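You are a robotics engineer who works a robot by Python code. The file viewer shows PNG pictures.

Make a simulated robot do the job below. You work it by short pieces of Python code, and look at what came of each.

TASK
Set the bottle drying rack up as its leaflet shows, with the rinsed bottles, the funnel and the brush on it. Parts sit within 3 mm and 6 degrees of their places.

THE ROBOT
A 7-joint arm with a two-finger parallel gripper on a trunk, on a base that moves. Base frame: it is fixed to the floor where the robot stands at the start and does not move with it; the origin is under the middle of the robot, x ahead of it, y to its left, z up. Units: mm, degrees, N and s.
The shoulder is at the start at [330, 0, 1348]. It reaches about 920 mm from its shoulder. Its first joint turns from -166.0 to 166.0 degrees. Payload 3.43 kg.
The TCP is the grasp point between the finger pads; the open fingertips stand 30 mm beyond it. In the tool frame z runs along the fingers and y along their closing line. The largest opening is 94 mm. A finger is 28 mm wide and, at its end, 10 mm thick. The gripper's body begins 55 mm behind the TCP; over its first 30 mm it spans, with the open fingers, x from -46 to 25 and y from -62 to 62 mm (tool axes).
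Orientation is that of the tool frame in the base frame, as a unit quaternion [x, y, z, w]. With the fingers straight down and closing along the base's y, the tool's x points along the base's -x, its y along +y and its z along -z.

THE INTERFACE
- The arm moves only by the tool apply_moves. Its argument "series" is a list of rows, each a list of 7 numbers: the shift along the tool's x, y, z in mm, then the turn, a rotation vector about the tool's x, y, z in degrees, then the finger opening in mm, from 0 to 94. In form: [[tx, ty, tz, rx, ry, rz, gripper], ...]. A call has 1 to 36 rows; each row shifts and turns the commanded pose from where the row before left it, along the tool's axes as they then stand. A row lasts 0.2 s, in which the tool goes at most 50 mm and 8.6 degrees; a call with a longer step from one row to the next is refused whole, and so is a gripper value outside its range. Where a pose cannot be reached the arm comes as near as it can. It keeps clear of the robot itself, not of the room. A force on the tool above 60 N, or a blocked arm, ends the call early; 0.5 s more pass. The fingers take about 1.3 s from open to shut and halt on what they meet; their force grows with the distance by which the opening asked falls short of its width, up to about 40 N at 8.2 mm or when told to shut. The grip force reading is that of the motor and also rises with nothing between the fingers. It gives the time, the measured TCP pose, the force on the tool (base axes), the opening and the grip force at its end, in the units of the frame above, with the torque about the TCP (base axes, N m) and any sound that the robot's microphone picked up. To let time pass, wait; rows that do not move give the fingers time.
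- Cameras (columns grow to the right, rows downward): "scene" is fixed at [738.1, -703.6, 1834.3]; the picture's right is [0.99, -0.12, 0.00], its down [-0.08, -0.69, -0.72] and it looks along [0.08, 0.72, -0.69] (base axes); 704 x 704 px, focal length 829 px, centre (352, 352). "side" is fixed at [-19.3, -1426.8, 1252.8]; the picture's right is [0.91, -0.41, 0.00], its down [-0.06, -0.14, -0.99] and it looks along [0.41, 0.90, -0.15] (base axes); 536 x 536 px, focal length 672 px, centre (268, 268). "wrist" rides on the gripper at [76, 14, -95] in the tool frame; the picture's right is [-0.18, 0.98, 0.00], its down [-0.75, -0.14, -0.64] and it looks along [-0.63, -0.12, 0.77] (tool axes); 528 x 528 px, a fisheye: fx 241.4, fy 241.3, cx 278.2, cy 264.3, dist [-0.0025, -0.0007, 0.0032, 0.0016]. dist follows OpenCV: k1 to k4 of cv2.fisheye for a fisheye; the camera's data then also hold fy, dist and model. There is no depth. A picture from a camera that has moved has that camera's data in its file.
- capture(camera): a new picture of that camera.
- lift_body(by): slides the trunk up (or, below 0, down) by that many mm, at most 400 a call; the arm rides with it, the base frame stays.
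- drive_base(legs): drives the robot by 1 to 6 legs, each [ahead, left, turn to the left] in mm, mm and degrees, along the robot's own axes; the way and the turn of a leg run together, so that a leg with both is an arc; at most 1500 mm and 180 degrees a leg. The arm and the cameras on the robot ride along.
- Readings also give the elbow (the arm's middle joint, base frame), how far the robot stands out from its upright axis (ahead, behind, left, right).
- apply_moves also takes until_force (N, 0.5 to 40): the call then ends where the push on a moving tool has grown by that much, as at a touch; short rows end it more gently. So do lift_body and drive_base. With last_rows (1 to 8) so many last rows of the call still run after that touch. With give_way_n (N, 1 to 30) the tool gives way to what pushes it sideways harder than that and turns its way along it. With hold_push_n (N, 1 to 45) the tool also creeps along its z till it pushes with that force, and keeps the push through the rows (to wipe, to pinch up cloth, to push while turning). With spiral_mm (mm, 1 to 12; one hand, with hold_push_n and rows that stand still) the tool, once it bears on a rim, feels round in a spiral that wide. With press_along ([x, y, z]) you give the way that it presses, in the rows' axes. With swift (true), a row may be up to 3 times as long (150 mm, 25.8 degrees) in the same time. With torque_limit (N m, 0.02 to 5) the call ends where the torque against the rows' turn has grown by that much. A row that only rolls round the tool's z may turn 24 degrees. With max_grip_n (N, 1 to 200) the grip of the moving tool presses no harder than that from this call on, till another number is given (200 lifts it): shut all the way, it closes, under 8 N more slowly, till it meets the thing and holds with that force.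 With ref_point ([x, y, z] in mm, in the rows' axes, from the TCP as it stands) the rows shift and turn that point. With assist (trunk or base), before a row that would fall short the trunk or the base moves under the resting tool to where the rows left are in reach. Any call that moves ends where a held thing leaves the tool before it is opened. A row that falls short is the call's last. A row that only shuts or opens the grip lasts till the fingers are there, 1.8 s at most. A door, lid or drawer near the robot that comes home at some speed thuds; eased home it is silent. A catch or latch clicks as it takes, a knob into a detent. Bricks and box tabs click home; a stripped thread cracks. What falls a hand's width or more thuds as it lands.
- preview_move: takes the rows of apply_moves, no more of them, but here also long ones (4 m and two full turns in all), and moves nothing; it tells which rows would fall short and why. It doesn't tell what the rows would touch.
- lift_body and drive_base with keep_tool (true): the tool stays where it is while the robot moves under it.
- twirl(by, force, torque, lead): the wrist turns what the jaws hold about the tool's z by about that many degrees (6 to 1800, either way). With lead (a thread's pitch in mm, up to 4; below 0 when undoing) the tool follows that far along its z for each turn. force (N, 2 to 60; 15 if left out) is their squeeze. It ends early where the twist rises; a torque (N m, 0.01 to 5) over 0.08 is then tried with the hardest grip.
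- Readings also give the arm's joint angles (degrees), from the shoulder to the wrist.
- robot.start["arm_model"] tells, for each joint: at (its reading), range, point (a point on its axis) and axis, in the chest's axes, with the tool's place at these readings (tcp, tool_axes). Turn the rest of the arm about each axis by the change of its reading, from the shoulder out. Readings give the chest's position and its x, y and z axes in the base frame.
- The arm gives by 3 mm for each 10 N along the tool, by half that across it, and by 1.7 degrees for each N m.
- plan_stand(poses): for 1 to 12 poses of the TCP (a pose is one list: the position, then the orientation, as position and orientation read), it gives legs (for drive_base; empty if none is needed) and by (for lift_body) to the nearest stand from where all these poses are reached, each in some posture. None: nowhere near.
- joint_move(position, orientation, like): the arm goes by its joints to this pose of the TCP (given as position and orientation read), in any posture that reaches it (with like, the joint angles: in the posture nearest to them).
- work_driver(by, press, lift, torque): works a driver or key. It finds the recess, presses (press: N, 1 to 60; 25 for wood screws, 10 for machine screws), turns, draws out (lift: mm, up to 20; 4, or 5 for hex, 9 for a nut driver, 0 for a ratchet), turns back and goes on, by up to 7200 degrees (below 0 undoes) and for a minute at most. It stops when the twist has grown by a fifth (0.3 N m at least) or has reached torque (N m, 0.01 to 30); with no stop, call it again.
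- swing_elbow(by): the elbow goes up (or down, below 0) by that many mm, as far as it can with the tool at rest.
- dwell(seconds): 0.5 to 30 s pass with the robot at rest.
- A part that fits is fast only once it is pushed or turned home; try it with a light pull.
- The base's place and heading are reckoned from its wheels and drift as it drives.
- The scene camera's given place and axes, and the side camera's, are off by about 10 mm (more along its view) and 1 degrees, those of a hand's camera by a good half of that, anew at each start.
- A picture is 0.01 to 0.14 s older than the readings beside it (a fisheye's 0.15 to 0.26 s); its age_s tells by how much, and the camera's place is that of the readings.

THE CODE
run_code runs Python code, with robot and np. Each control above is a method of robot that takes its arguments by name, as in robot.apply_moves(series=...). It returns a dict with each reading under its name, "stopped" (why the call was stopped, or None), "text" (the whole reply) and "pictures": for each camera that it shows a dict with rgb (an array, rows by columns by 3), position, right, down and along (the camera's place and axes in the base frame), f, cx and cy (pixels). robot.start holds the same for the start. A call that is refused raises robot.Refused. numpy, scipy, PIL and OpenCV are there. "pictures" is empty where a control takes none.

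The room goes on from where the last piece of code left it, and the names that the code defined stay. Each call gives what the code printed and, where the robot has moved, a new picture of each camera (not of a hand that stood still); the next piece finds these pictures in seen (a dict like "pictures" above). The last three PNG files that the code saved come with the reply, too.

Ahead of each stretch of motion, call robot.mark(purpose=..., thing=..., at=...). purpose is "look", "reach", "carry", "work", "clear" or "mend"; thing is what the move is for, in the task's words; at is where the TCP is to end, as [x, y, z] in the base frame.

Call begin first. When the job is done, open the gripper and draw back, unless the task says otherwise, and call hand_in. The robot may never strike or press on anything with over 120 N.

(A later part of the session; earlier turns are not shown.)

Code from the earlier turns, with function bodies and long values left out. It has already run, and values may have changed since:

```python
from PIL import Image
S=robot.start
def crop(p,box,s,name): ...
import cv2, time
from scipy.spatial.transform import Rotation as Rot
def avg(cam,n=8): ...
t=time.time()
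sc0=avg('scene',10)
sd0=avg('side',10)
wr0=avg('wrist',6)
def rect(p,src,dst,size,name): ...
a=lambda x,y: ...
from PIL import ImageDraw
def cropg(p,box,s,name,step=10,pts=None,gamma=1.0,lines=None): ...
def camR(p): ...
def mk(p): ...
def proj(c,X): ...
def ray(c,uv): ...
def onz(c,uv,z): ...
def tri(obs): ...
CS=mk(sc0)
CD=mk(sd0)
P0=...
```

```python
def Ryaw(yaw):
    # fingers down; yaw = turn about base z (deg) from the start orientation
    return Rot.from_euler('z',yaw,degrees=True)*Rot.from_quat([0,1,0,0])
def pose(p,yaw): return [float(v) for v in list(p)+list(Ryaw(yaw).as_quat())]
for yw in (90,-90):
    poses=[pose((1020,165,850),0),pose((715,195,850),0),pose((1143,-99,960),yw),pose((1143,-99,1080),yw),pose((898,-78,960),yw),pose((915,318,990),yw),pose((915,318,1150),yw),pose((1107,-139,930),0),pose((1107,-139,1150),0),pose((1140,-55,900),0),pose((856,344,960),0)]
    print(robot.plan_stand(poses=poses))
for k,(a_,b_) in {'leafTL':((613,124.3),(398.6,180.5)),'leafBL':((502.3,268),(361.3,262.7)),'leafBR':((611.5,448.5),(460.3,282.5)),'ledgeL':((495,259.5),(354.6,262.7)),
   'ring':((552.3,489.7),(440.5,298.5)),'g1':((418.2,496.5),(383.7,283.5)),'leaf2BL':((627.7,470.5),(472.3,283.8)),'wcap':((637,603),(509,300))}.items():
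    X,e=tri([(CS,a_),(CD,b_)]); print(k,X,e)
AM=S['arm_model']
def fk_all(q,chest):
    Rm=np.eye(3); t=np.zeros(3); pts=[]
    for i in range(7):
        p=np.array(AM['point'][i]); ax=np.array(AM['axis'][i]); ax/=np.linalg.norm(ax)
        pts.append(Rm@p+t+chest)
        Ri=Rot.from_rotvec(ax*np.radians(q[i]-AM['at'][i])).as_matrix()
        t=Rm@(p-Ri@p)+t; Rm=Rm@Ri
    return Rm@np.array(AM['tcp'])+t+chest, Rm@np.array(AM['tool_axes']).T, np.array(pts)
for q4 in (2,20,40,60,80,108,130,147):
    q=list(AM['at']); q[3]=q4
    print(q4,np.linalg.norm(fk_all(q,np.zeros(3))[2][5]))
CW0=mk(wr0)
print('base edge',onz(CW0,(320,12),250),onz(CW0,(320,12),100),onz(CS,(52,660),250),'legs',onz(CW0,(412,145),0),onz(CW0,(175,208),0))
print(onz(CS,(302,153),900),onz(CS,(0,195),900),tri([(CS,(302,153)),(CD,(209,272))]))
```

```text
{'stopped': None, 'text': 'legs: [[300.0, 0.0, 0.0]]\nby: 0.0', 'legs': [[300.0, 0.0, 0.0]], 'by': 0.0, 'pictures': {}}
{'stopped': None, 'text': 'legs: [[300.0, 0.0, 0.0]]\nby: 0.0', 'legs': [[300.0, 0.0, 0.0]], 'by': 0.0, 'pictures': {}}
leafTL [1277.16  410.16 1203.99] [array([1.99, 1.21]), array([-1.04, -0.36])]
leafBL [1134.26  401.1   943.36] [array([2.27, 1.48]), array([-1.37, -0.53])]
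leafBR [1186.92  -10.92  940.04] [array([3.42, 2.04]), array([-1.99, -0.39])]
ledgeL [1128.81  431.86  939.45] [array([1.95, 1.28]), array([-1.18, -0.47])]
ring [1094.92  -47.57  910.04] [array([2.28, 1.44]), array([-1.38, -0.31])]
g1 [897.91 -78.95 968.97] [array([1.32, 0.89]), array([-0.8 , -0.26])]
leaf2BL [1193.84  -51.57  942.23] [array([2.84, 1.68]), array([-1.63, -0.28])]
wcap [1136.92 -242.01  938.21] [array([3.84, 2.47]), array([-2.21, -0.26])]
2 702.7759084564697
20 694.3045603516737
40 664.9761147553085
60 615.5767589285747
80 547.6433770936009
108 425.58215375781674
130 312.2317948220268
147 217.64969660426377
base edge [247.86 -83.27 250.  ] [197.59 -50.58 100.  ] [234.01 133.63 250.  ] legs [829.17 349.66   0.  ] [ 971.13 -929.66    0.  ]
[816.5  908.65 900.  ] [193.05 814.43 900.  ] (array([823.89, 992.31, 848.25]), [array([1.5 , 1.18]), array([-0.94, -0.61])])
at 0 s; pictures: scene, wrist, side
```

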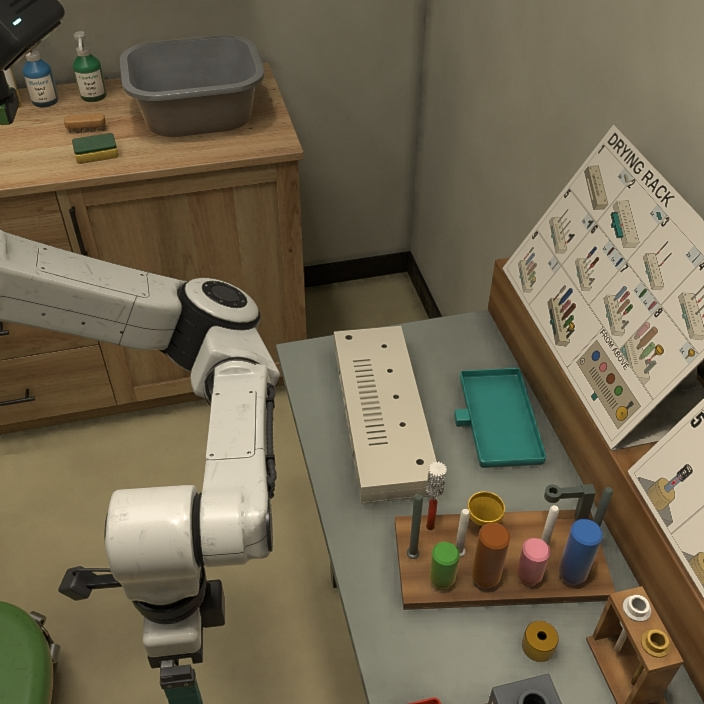

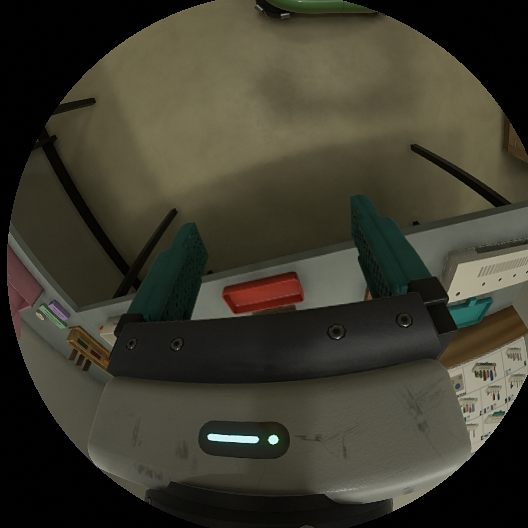

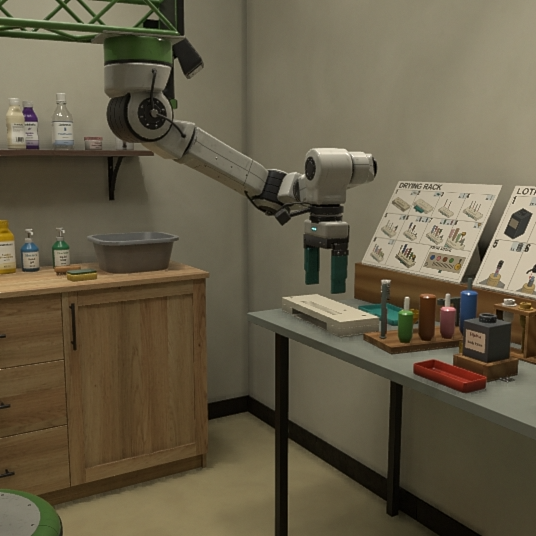

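```python
def Tof(r): return np.array(r['position'],float), Rot.from_quat(r['orientation'])
p0,R0=Tof(S)
for q in [(14,47,30),(-14,47,30),(14,57,30),(14,-57,30),(-14,-57,30),(14,-47,30),(-14,-47,30)]:
    X=p0+R0.apply(q); print(q,proj(CD,X),proj(CS,X),proj(CW0,X))
for q in [(25,-62,-55),(-25,-62,-55),(76,14,-95)]:
    X=p0+R0.apply(q); print(q,proj(CD,X),proj(CS,X))
print('cam in tool',R0.inv().apply(CW0['t']-p0),(R0.inv().as_matrix()@CW0['R']).T)
cropg(wr0,(130,200,230,330),9,'a.png',gamma=.6)
cropg(wr0,(330,180,430,310),9,'b.png',gamma=.6)
cropg(wr0,(430,220,528,335),11,'c.png')
```

```text
(14, 47, 30) [307.66 289.44] [179.   628.36] [350.13 200.52]
(-14, 47, 30) [319.85 288.4 ] [205.26 625.55] [350.98 240.14]
(14, 57, 30) [305.37 288.62] [179.32 619.82] [366.53 198.65]
(14, -57, 30) [333.43 298.67] [175.41 726.02] [181.36 229.68]
(-14, -57, 30) [346.28 297.47] [204.08 722.68] [197.28 263.23]
(14, -47, 30) [330.79 297.72] [175.79 715.86] [195.11 226.61]
(-14, -47, 30) [343.57 296.54] [204.2  712.58] [210.22 261.13]
(25, -62, -55) [330.28 254.49] [149.23 694.38]
(-25, -62, -55) [353.51 253.05] [204.7 688.1]
(76, 14, -95) [287.52 230.41] [ 91.64 602.13]
cam in tool [ 76.4  16.9 -93.6] [[-0.18  0.98  0.  ]
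 [-0.75 -0.14 -0.64]
 [-0.63 -0.12  0.77]]
at 0 s; pictures: a.png, b.png, c.png
```

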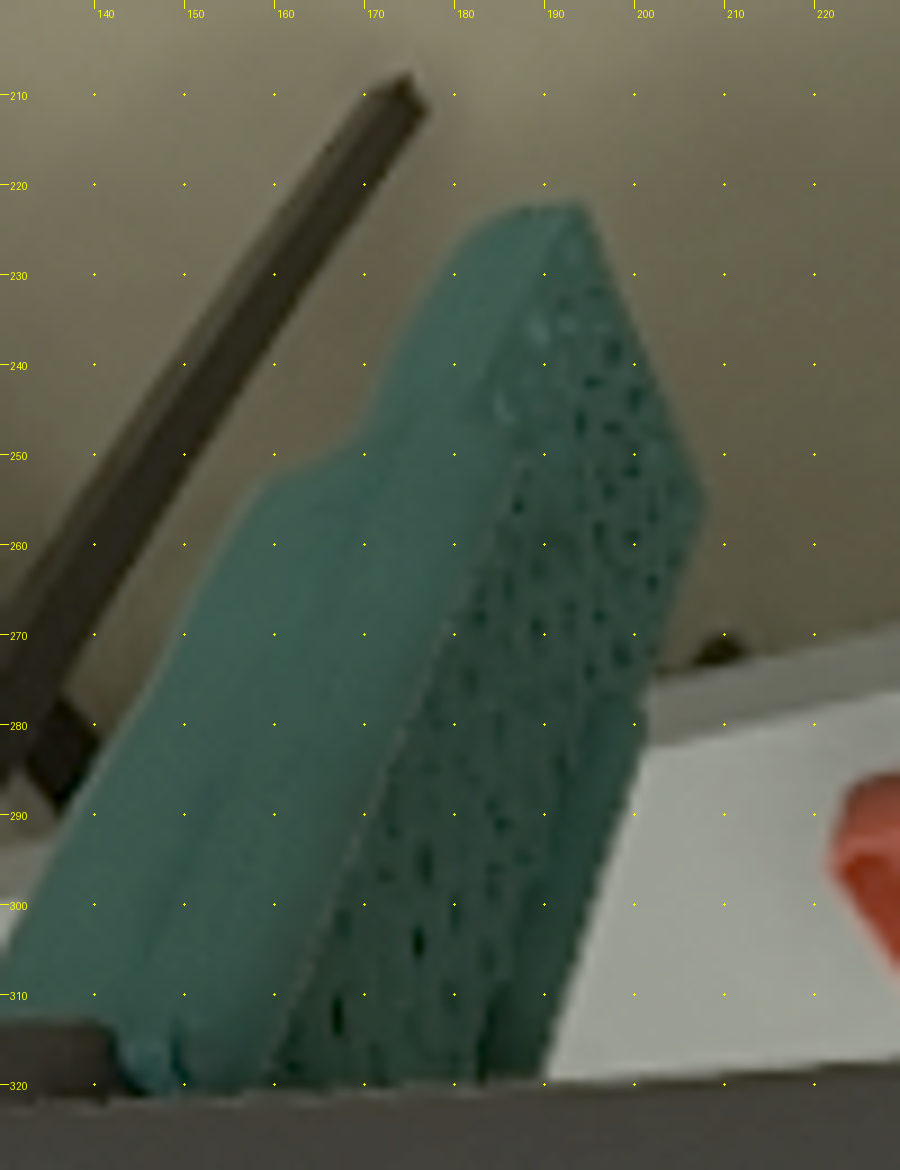

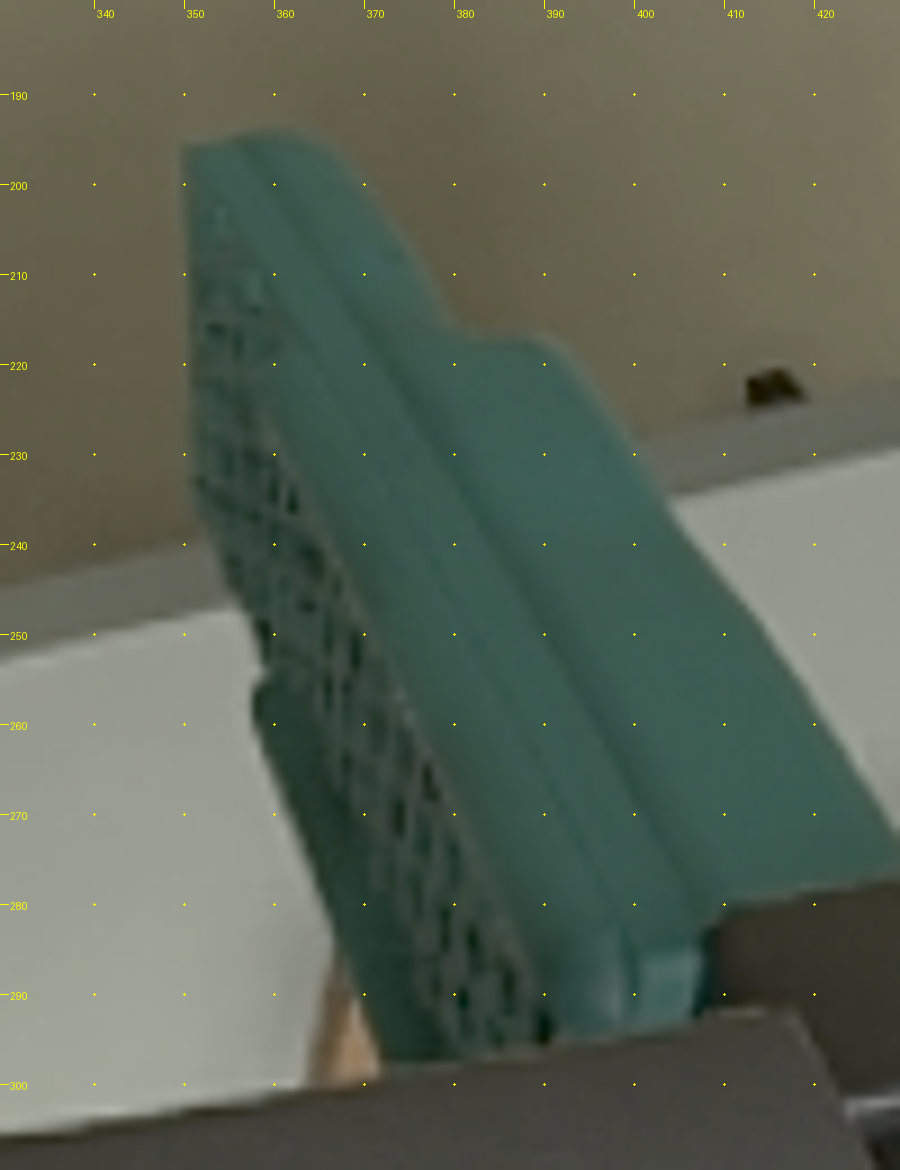

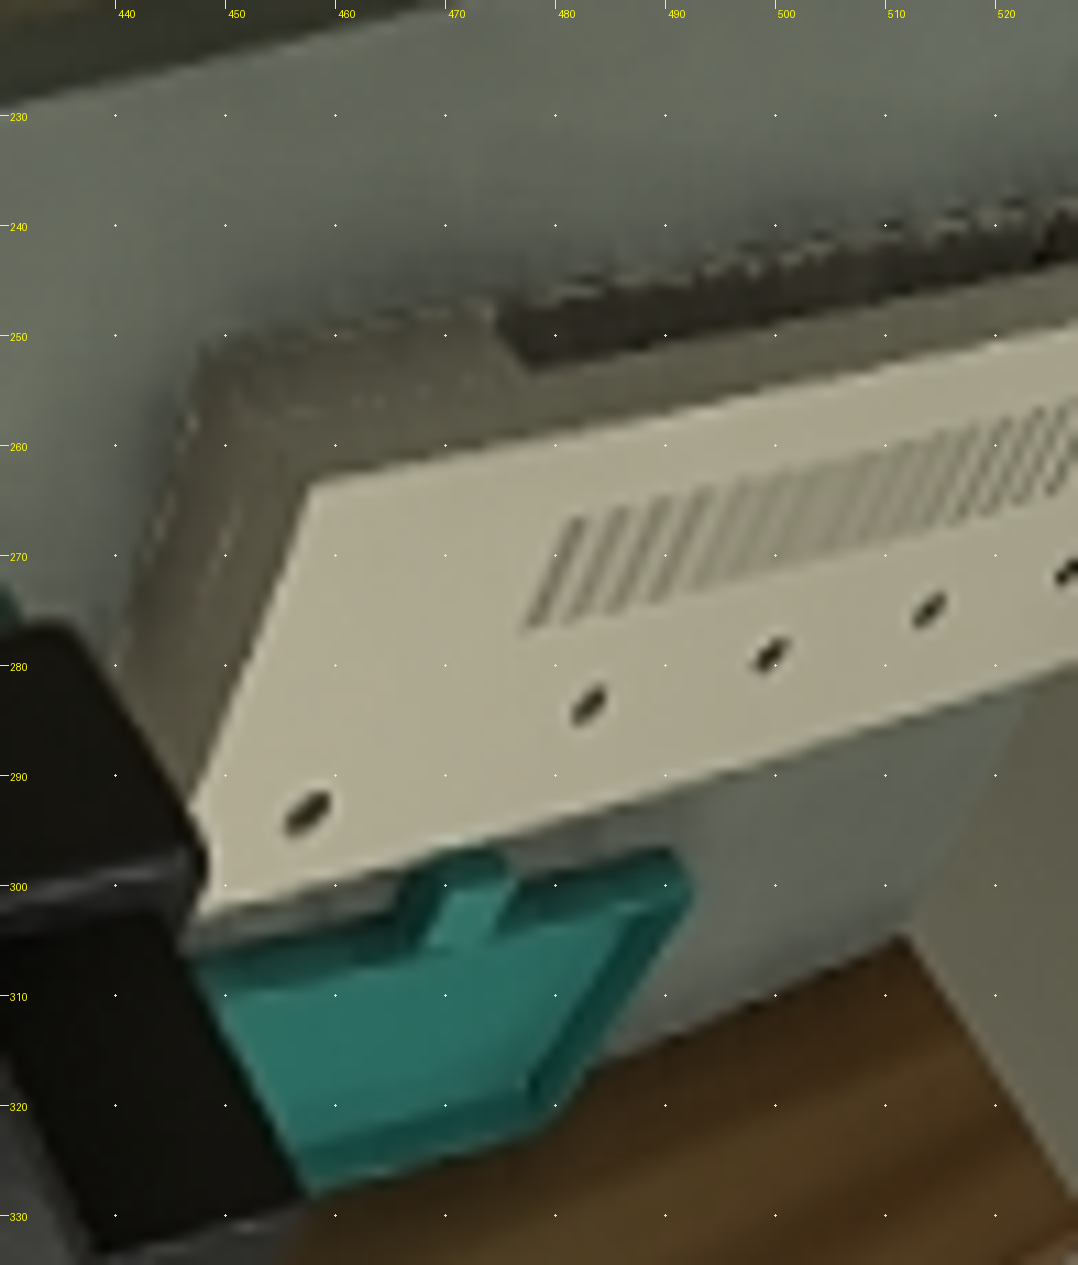

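```python
import pickle
V={}   # stored views
V['v0']=dict(p=p0,R=R0,w=94.0,wrist=wr0,scene=sc0,side=sd0,q=S['joint angles'],chest=S['chest position'])
LAST=S
def show(r):
    global LAST
    LAST=r
    p,R=Tof(r); e=(R*Rot.from_quat([0,1,0,0]).inv()).as_euler('xyz',degrees=True)
    print('t',r['time_s'],'p',p,'rpy',e,'F',r['ft_force'],'T',r['wrist_torque'],'w',r['width'],'gf',r['finger_force'],'stop',r['stopped'])
    print('   q',r['joint angles'],'elbow',r['elbow'],'chest',r['chest position'])
    known={'stopped','time_s','position','orientation','ft_force','wrist_torque','width','finger_force','joint angles','elbow','trunk travel left (down, up)','robot x, y, heading','stands out','chest position','chest axes','text','pictures'}
    ex={k:v for k,v in r.items() if k not in known}
    if ex: print('   ',ex)
    for l in r['text'].split('\n'):
        if l.split(':')[0] not in known and l.split(':')[0] not in ex: print('   >',l)
def snap(name,n=4):
    p,R=Tof(LAST)
    V[name]=dict(p=p,R=R,w=LAST['width'],q=LAST['joint angles'],chest=LAST['chest position'],wrist=avg('wrist',n),scene=avg('scene',n),side=avg('side',n))
    c=mk(V[name]['wrist']); print(name,'cam in tool',R.inv().apply(c['t']-p))
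robot.mark(purpose='reach',thing='drip tray of the drying rack',at=[898,-291,1034])
r=robot.drive_base(legs=[[280,0,0]]); show(r); print(r['text'])
snap('v1')
```

```text
t 2.9 p [ 905.4 -292.2 1033.8] rpy [-0.    0.11 -0.11] F [1.0, 0.0, 0.1] T [0.02, 0.02, 0.01] w 94.0 gf 0.1 stop None
   q [-11.9, 61.9, 83.9, 108.4, -64.6, -103.8, -92.0] elbow [947.4, 29.1, 1175.9] chest [618.2, -0.0, 1347.2]
time_s: 2.9
position: [905.4, -292.2, 1033.8]
orientation: [0.001, 1.0, 0.0, -0.001]
ft_force: [1.0, 0.0, 0.1]
wrist_torque: [0.02, 0.02, 0.01]
width: 94.0
finger_force: 0.1
joint angles: [-11.9, 61.9, 83.9, 108.4, -64.6, -103.8, -92.0]
elbow: [947.4, 29.1, 1175.9]
trunk travel left (down, up): [-543.0, 67.0]
robot x, y, heading: [291.2, 0.3, -0.1]
stands out: [756.0, 450.0, 290.0, 353.0]
chest position: [618.2, -0.0, 1347.2]
chest axes: [[1.0, -0.0016, -0.0004], [0.0016, 1.0, 0.0], [0.0004, 0.0, 1.0]]
v1 cam in tool [ 76.02  16.35 -93.45]
at 3 s; pictures: scene, wrist, side
```

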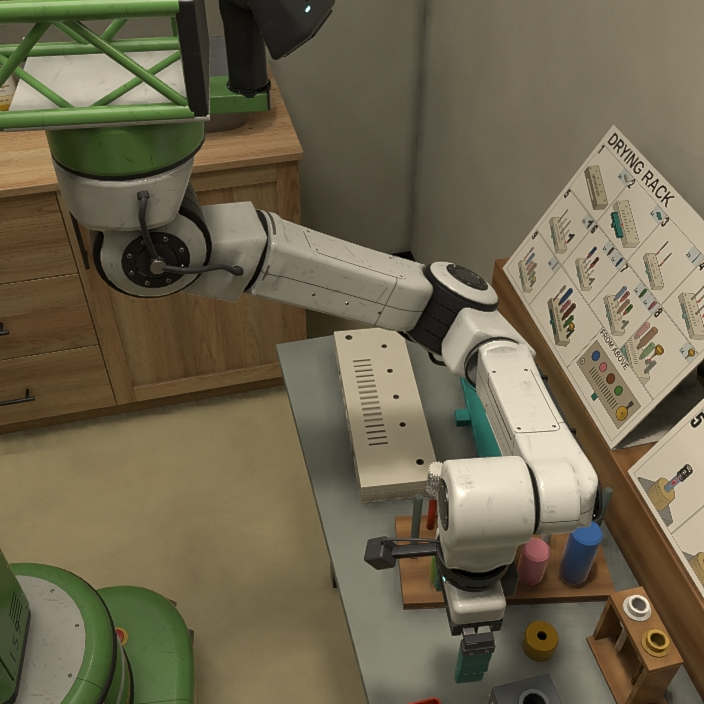

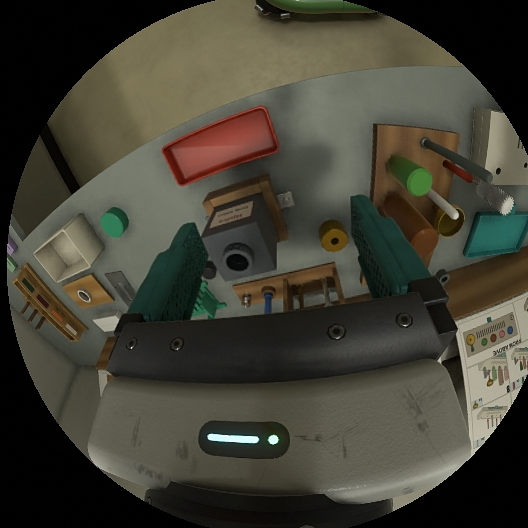

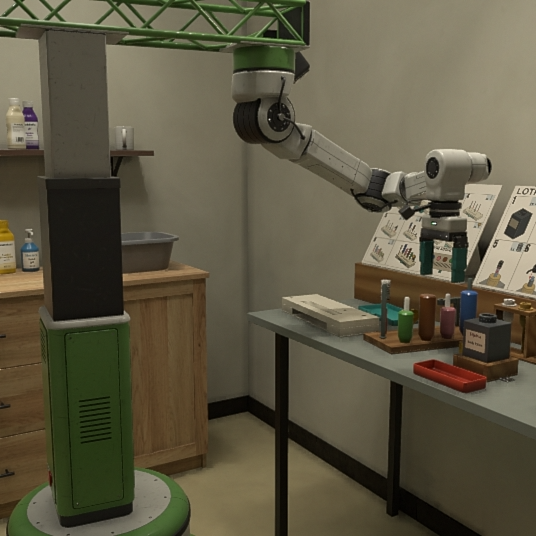

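```python
from scipy.spatial.transform import Slerp
def dense(pts,rad):
    pts=[np.array(p,float) for p in pts]; out=[pts[0]]
    if np.isscalar(rad): rad=[rad]*len(pts)
    for i in range(1,len(pts)-1):
        a,b,c=pts[i-1],pts[i],pts[i+1]; la=np.linalg.norm(b-a); lc=np.linalg.norm(c-b)
        rr=rad[i-1]; ra,rc=(rr,rr) if np.isscalar(rr) else rr
        ra=min(ra,la*(1 if i==1 else .5)); rc=min(rc,lc*(1 if i==len(pts)-2 else .5))
        A=b+(a-b)/la*ra; C=b+(c-b)/lc*rc
        for t in np.linspace(0,1,21): out.append((1-t)**2*A+2*t*(1-t)*b+t*t*C)
    out.append(pts[-1]); out=np.array(out)
    s=np.r_[0,np.cumsum(np.linalg.norm(np.diff(out,axis=0),axis=1))]
    return out,s
def prof(n,ramp=3):
    v=np.array([min(1,(i+1)/(ramp+.0+1)*1.0,(n-i)/(ramp+1.0)) for i in range(n)]); return np.cumsum(v)/v.sum()
def plan(pts,R1=None,grip=None,step=42,rad=40,rspan=(0,1),gspan=(0,1),start=None,rstep=8.0,ramp=2):
    p,R=start if start is not None else Tof(LAST)
    if R1 is None: R1=R
    P,s=dense([p]+list(pts),rad); rv=(R1*R.inv()).as_rotvec(); g0=GRIP; g1=g0 if grip is None else grip
    for n in range(1,80):
        u=prof(n,ramp); X=np.stack([np.interp(u*s[-1],s,P[:,k]) for k in range(3)],1)
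        ur=np.clip((u-rspan[0])/(rspan[1]-rspan[0]),0,1); ug=np.clip((u-gspan[0])/(gspan[1]-gspan[0]+1e-9),0,1)
        dX=np.diff(np.vstack([p,X]),axis=0); dr=np.diff(np.r_[0,ur])*np.degrees(np.linalg.norm(rv))
        if np.linalg.norm(dX,axis=1).max()<=step and dr.max()<=rstep: break
    rows=[]; Rp=R
    for i in range(n):
        Rn=Rot.from_rotvec(rv*ur[i])*R
        rows.append([float(v) for v in list(Rp.inv().apply(dX[i]))+list((Rp.inv()*Rn).as_rotvec(degrees=True))+[g0+(g1-g0)*ug[i]]]); Rp=Rn
    return rows,(X[-1],R1)
GRIP=94.0; CMD=None
def go(pts,R1=None,grip=None,extra=None,hold=0,**kw):
    global GRIP,CMD
    pk={k:kw.pop(k) for k in ('step','rad','rspan','gspan','start','rstep','ramp') if k in kw}
    rows,tg=plan(pts,R1,grip,**pk)
    rows+= [[0,0,0,0,0,0,rows[-1][6]]]*hold
    if extra: rows+=extra
    r=robot.apply_moves(series=rows,**kw); GRIP=rows[-1][6]; CMD=tg
    show(r); print('   rows',len(rows),'miss',np.array(r['position'])-tg[0],(Tof(r)[1]*tg[1].inv()).as_rotvec(degrees=True))
    return r
def prev(pts,R1=None,**pk):
    rows,tg=plan(pts,R1,None,**pk); print(len(rows),robot.preview_move(series=rows)['text'])
prev([(960,-90,1030),(1015,165,960),(1015,165,850)],Ryaw(-3))
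robot.mark(purpose='reach',thing='drip tray of the drying rack',at=[1015,165,840])
r=go([(950,-110,1030)],Ryaw(-1),grip=94)
snap('v2')
```

```text
16 every row is in reach
t 4.8 p [ 951.1 -109.8 1030.3] rpy [-0.23 -0.12 -1.26] F [-0.1, -0.1, -0.3] T [0.0, 0.0, -0.01] w 94.0 gf 0.0 stop None
   q [-44.2, 71.1, 95.9, 119.0, -70.6, -93.8, -74.1] elbow [895.8, 213.0, 1225.4] chest [617.8, -0.0, 1347.6]
    {"joints allow a turn about the tool's z of": [250.0, -110.0]}
   rows 7 miss [1.1 0.2 0.3] [-0.23 -0.11 -0.26]
v2 cam in tool [ 76.67  15.34 -94.32]
at 5 s; pictures: scene, wrist, side
```

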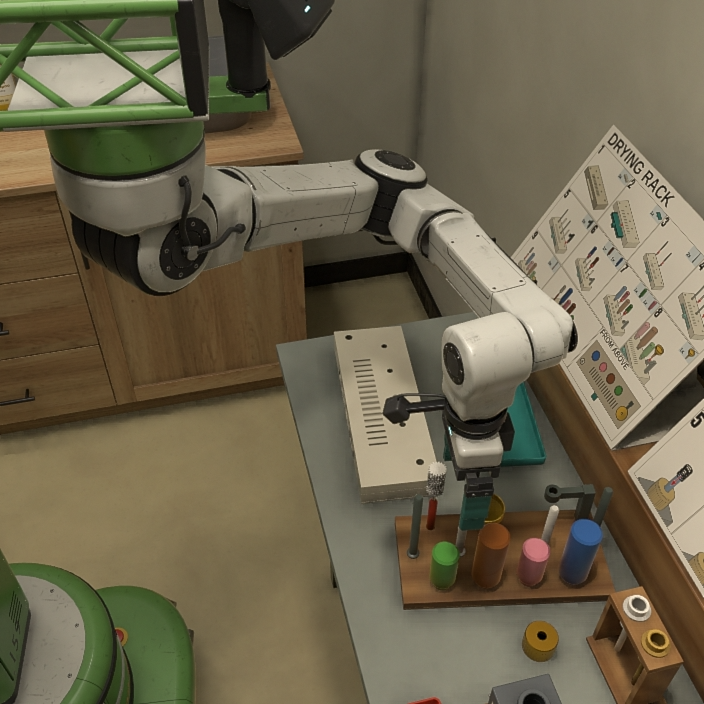

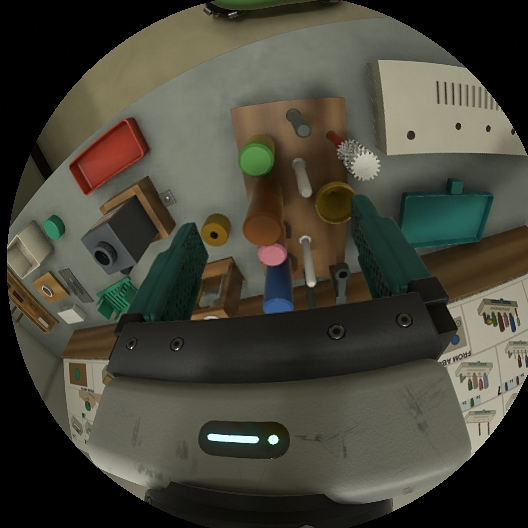

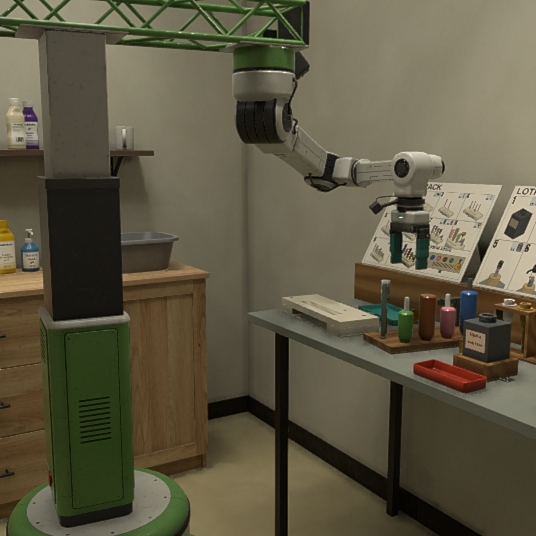

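```python
r=go([(965,-20,1025),(1005,160,960)],Ryaw(-3),grip=60,rad=60)
snap('v3')
for k in V:
    c=mk(V[k]['wrist']); R=V[k]['R']
    print(k,R.inv().apply(c['t']-V[k]['p']),Rot.from_matrix(R.inv().as_matrix()@c['R']).as_rotvec(degrees=True))
cropg(V['v3']['wrist'],(0,0,528,400),2.8,'a.png',step=20)
```

```text
t 7.4 p [1002.   159.   959.8] rpy [ 0.11  0.   -2.75] F [0.6, -0.2, 0.6] T [0.01, 0.01, 0.02] w 58.9 gf 0.0 stop None
   q [-76.8, 74.7, 105.2, 101.2, -71.7, -78.7, -25.5] elbow [732.1, 337.0, 1240.9] chest [616.7, 0.6, 1348.4]
    {"joints allow a turn about the tool's z of": [100.0, -170.0]}
   rows 9 miss [-3.  -1.  -0.2] [ 0.11 -0.    0.25]
v3 cam in tool [ 75.69  16.78 -94.76]
v0 [ 76.4  16.9 -93.6] [-28.92 -34.89  96.03]
v1 [ 76.02  16.35 -93.45] [-28.97 -34.98  95.93]
v2 [ 76.67  15.34 -94.32] [-29.02 -34.86  95.9 ]
v3 [ 75.69  16.78 -94.76] [-28.75 -35.06  96.05]
at 7 s; pictures: scene, wrist, side, a.png
```

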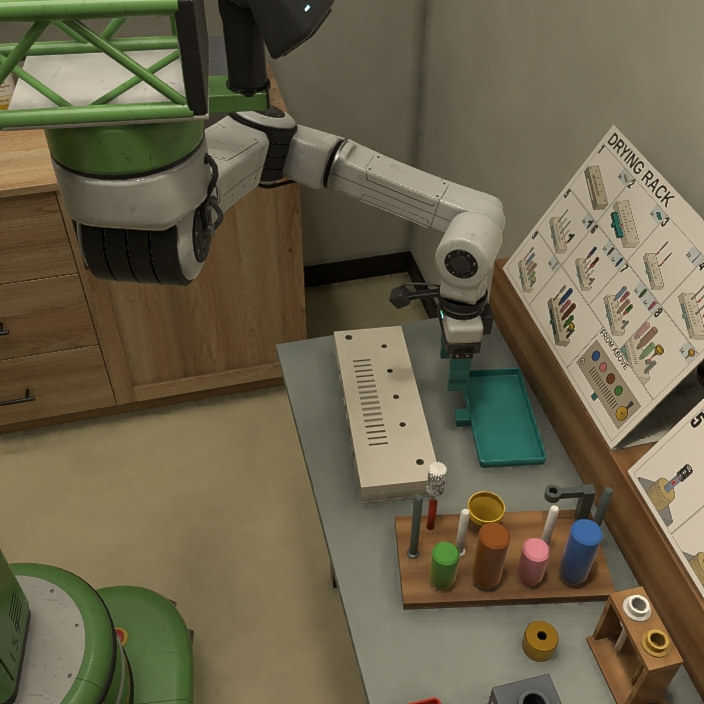

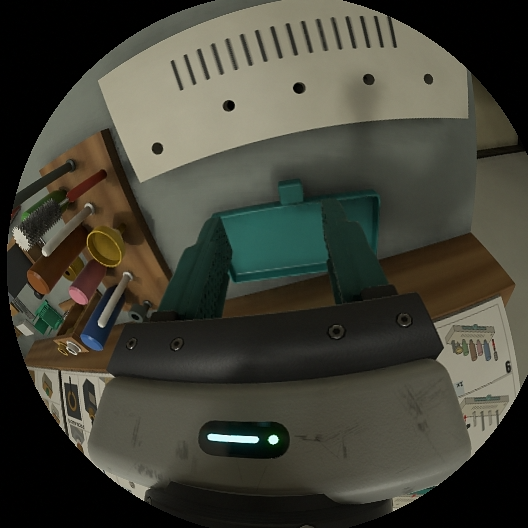

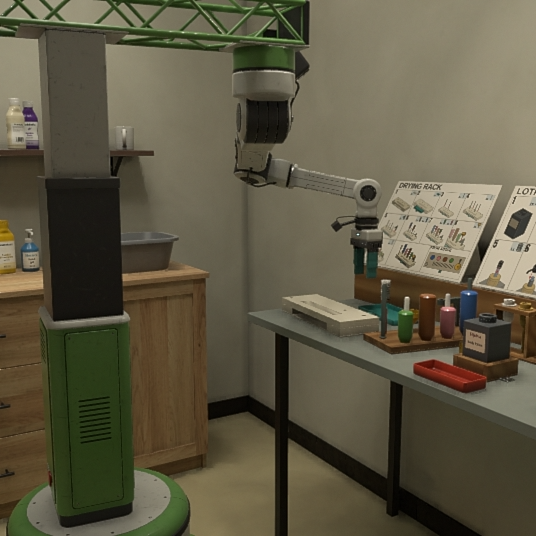

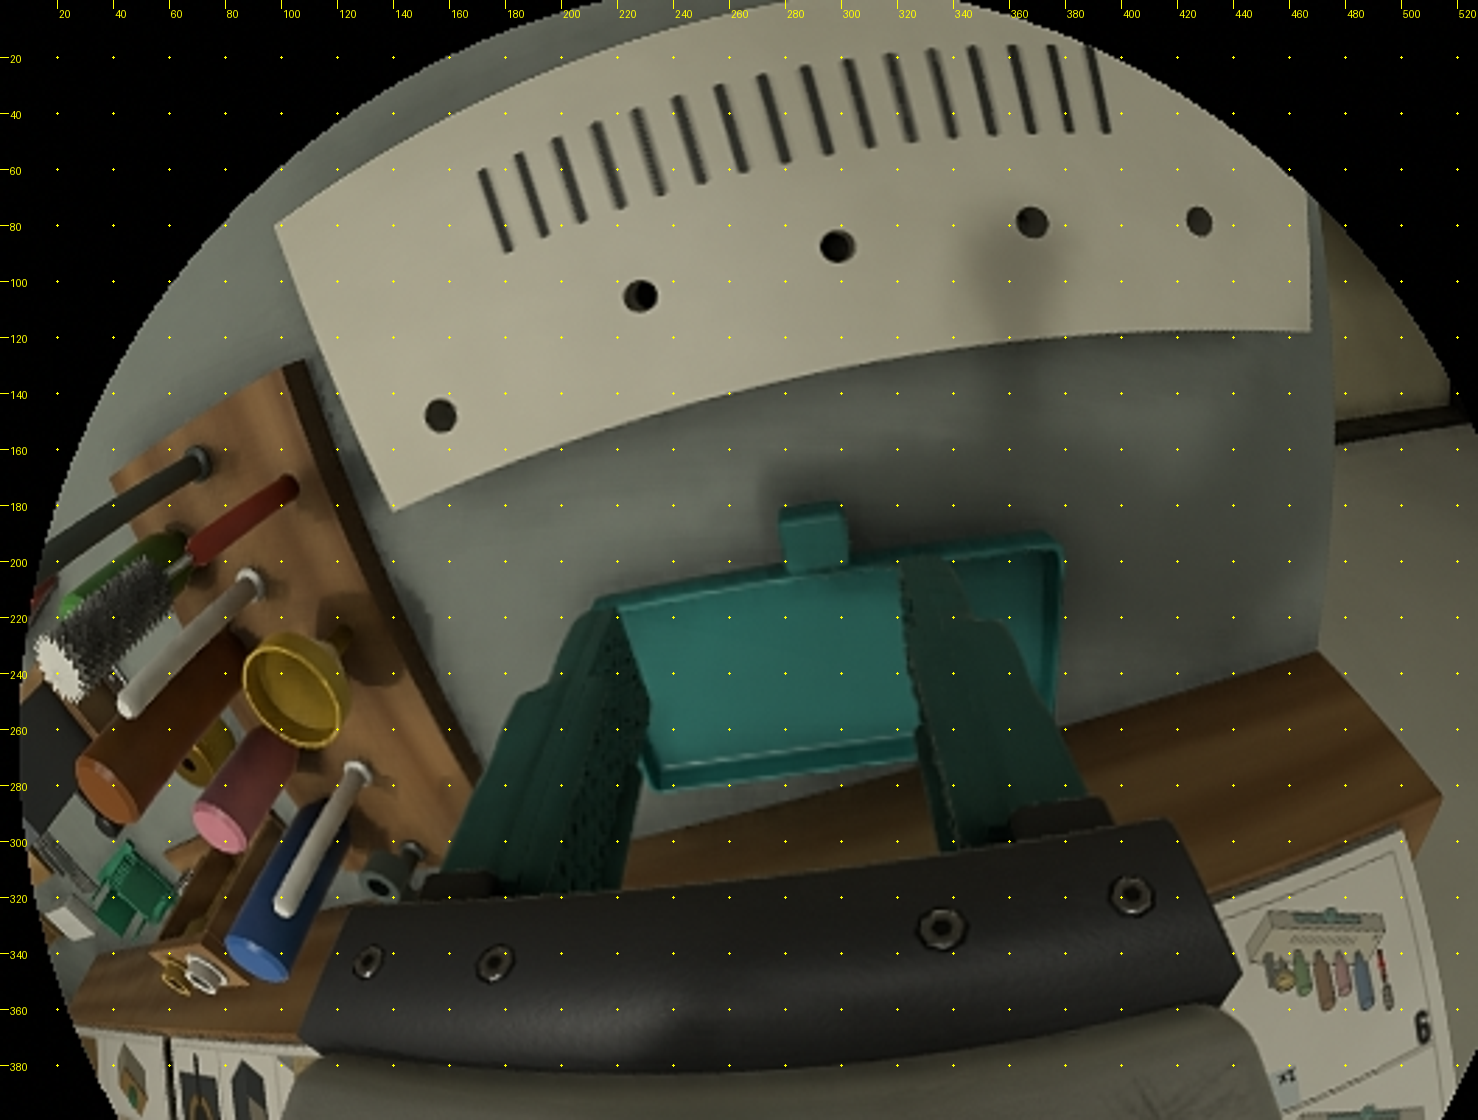

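```python
cropg(V['v2']['wrist'],(215,50,528,320),4.8,'a.png',step=10,gamma=.8)
cropg(V['v1']['wrist'],(345,95,528,290),7,'b.png',step=10,gamma=.8)
cropg(V['v3']['wrist'],(195,165,395,305),7.5,'c.png',step=10,gamma=.7)
```

```text
at 7 s; pictures: a.png, b.png, c.png
```

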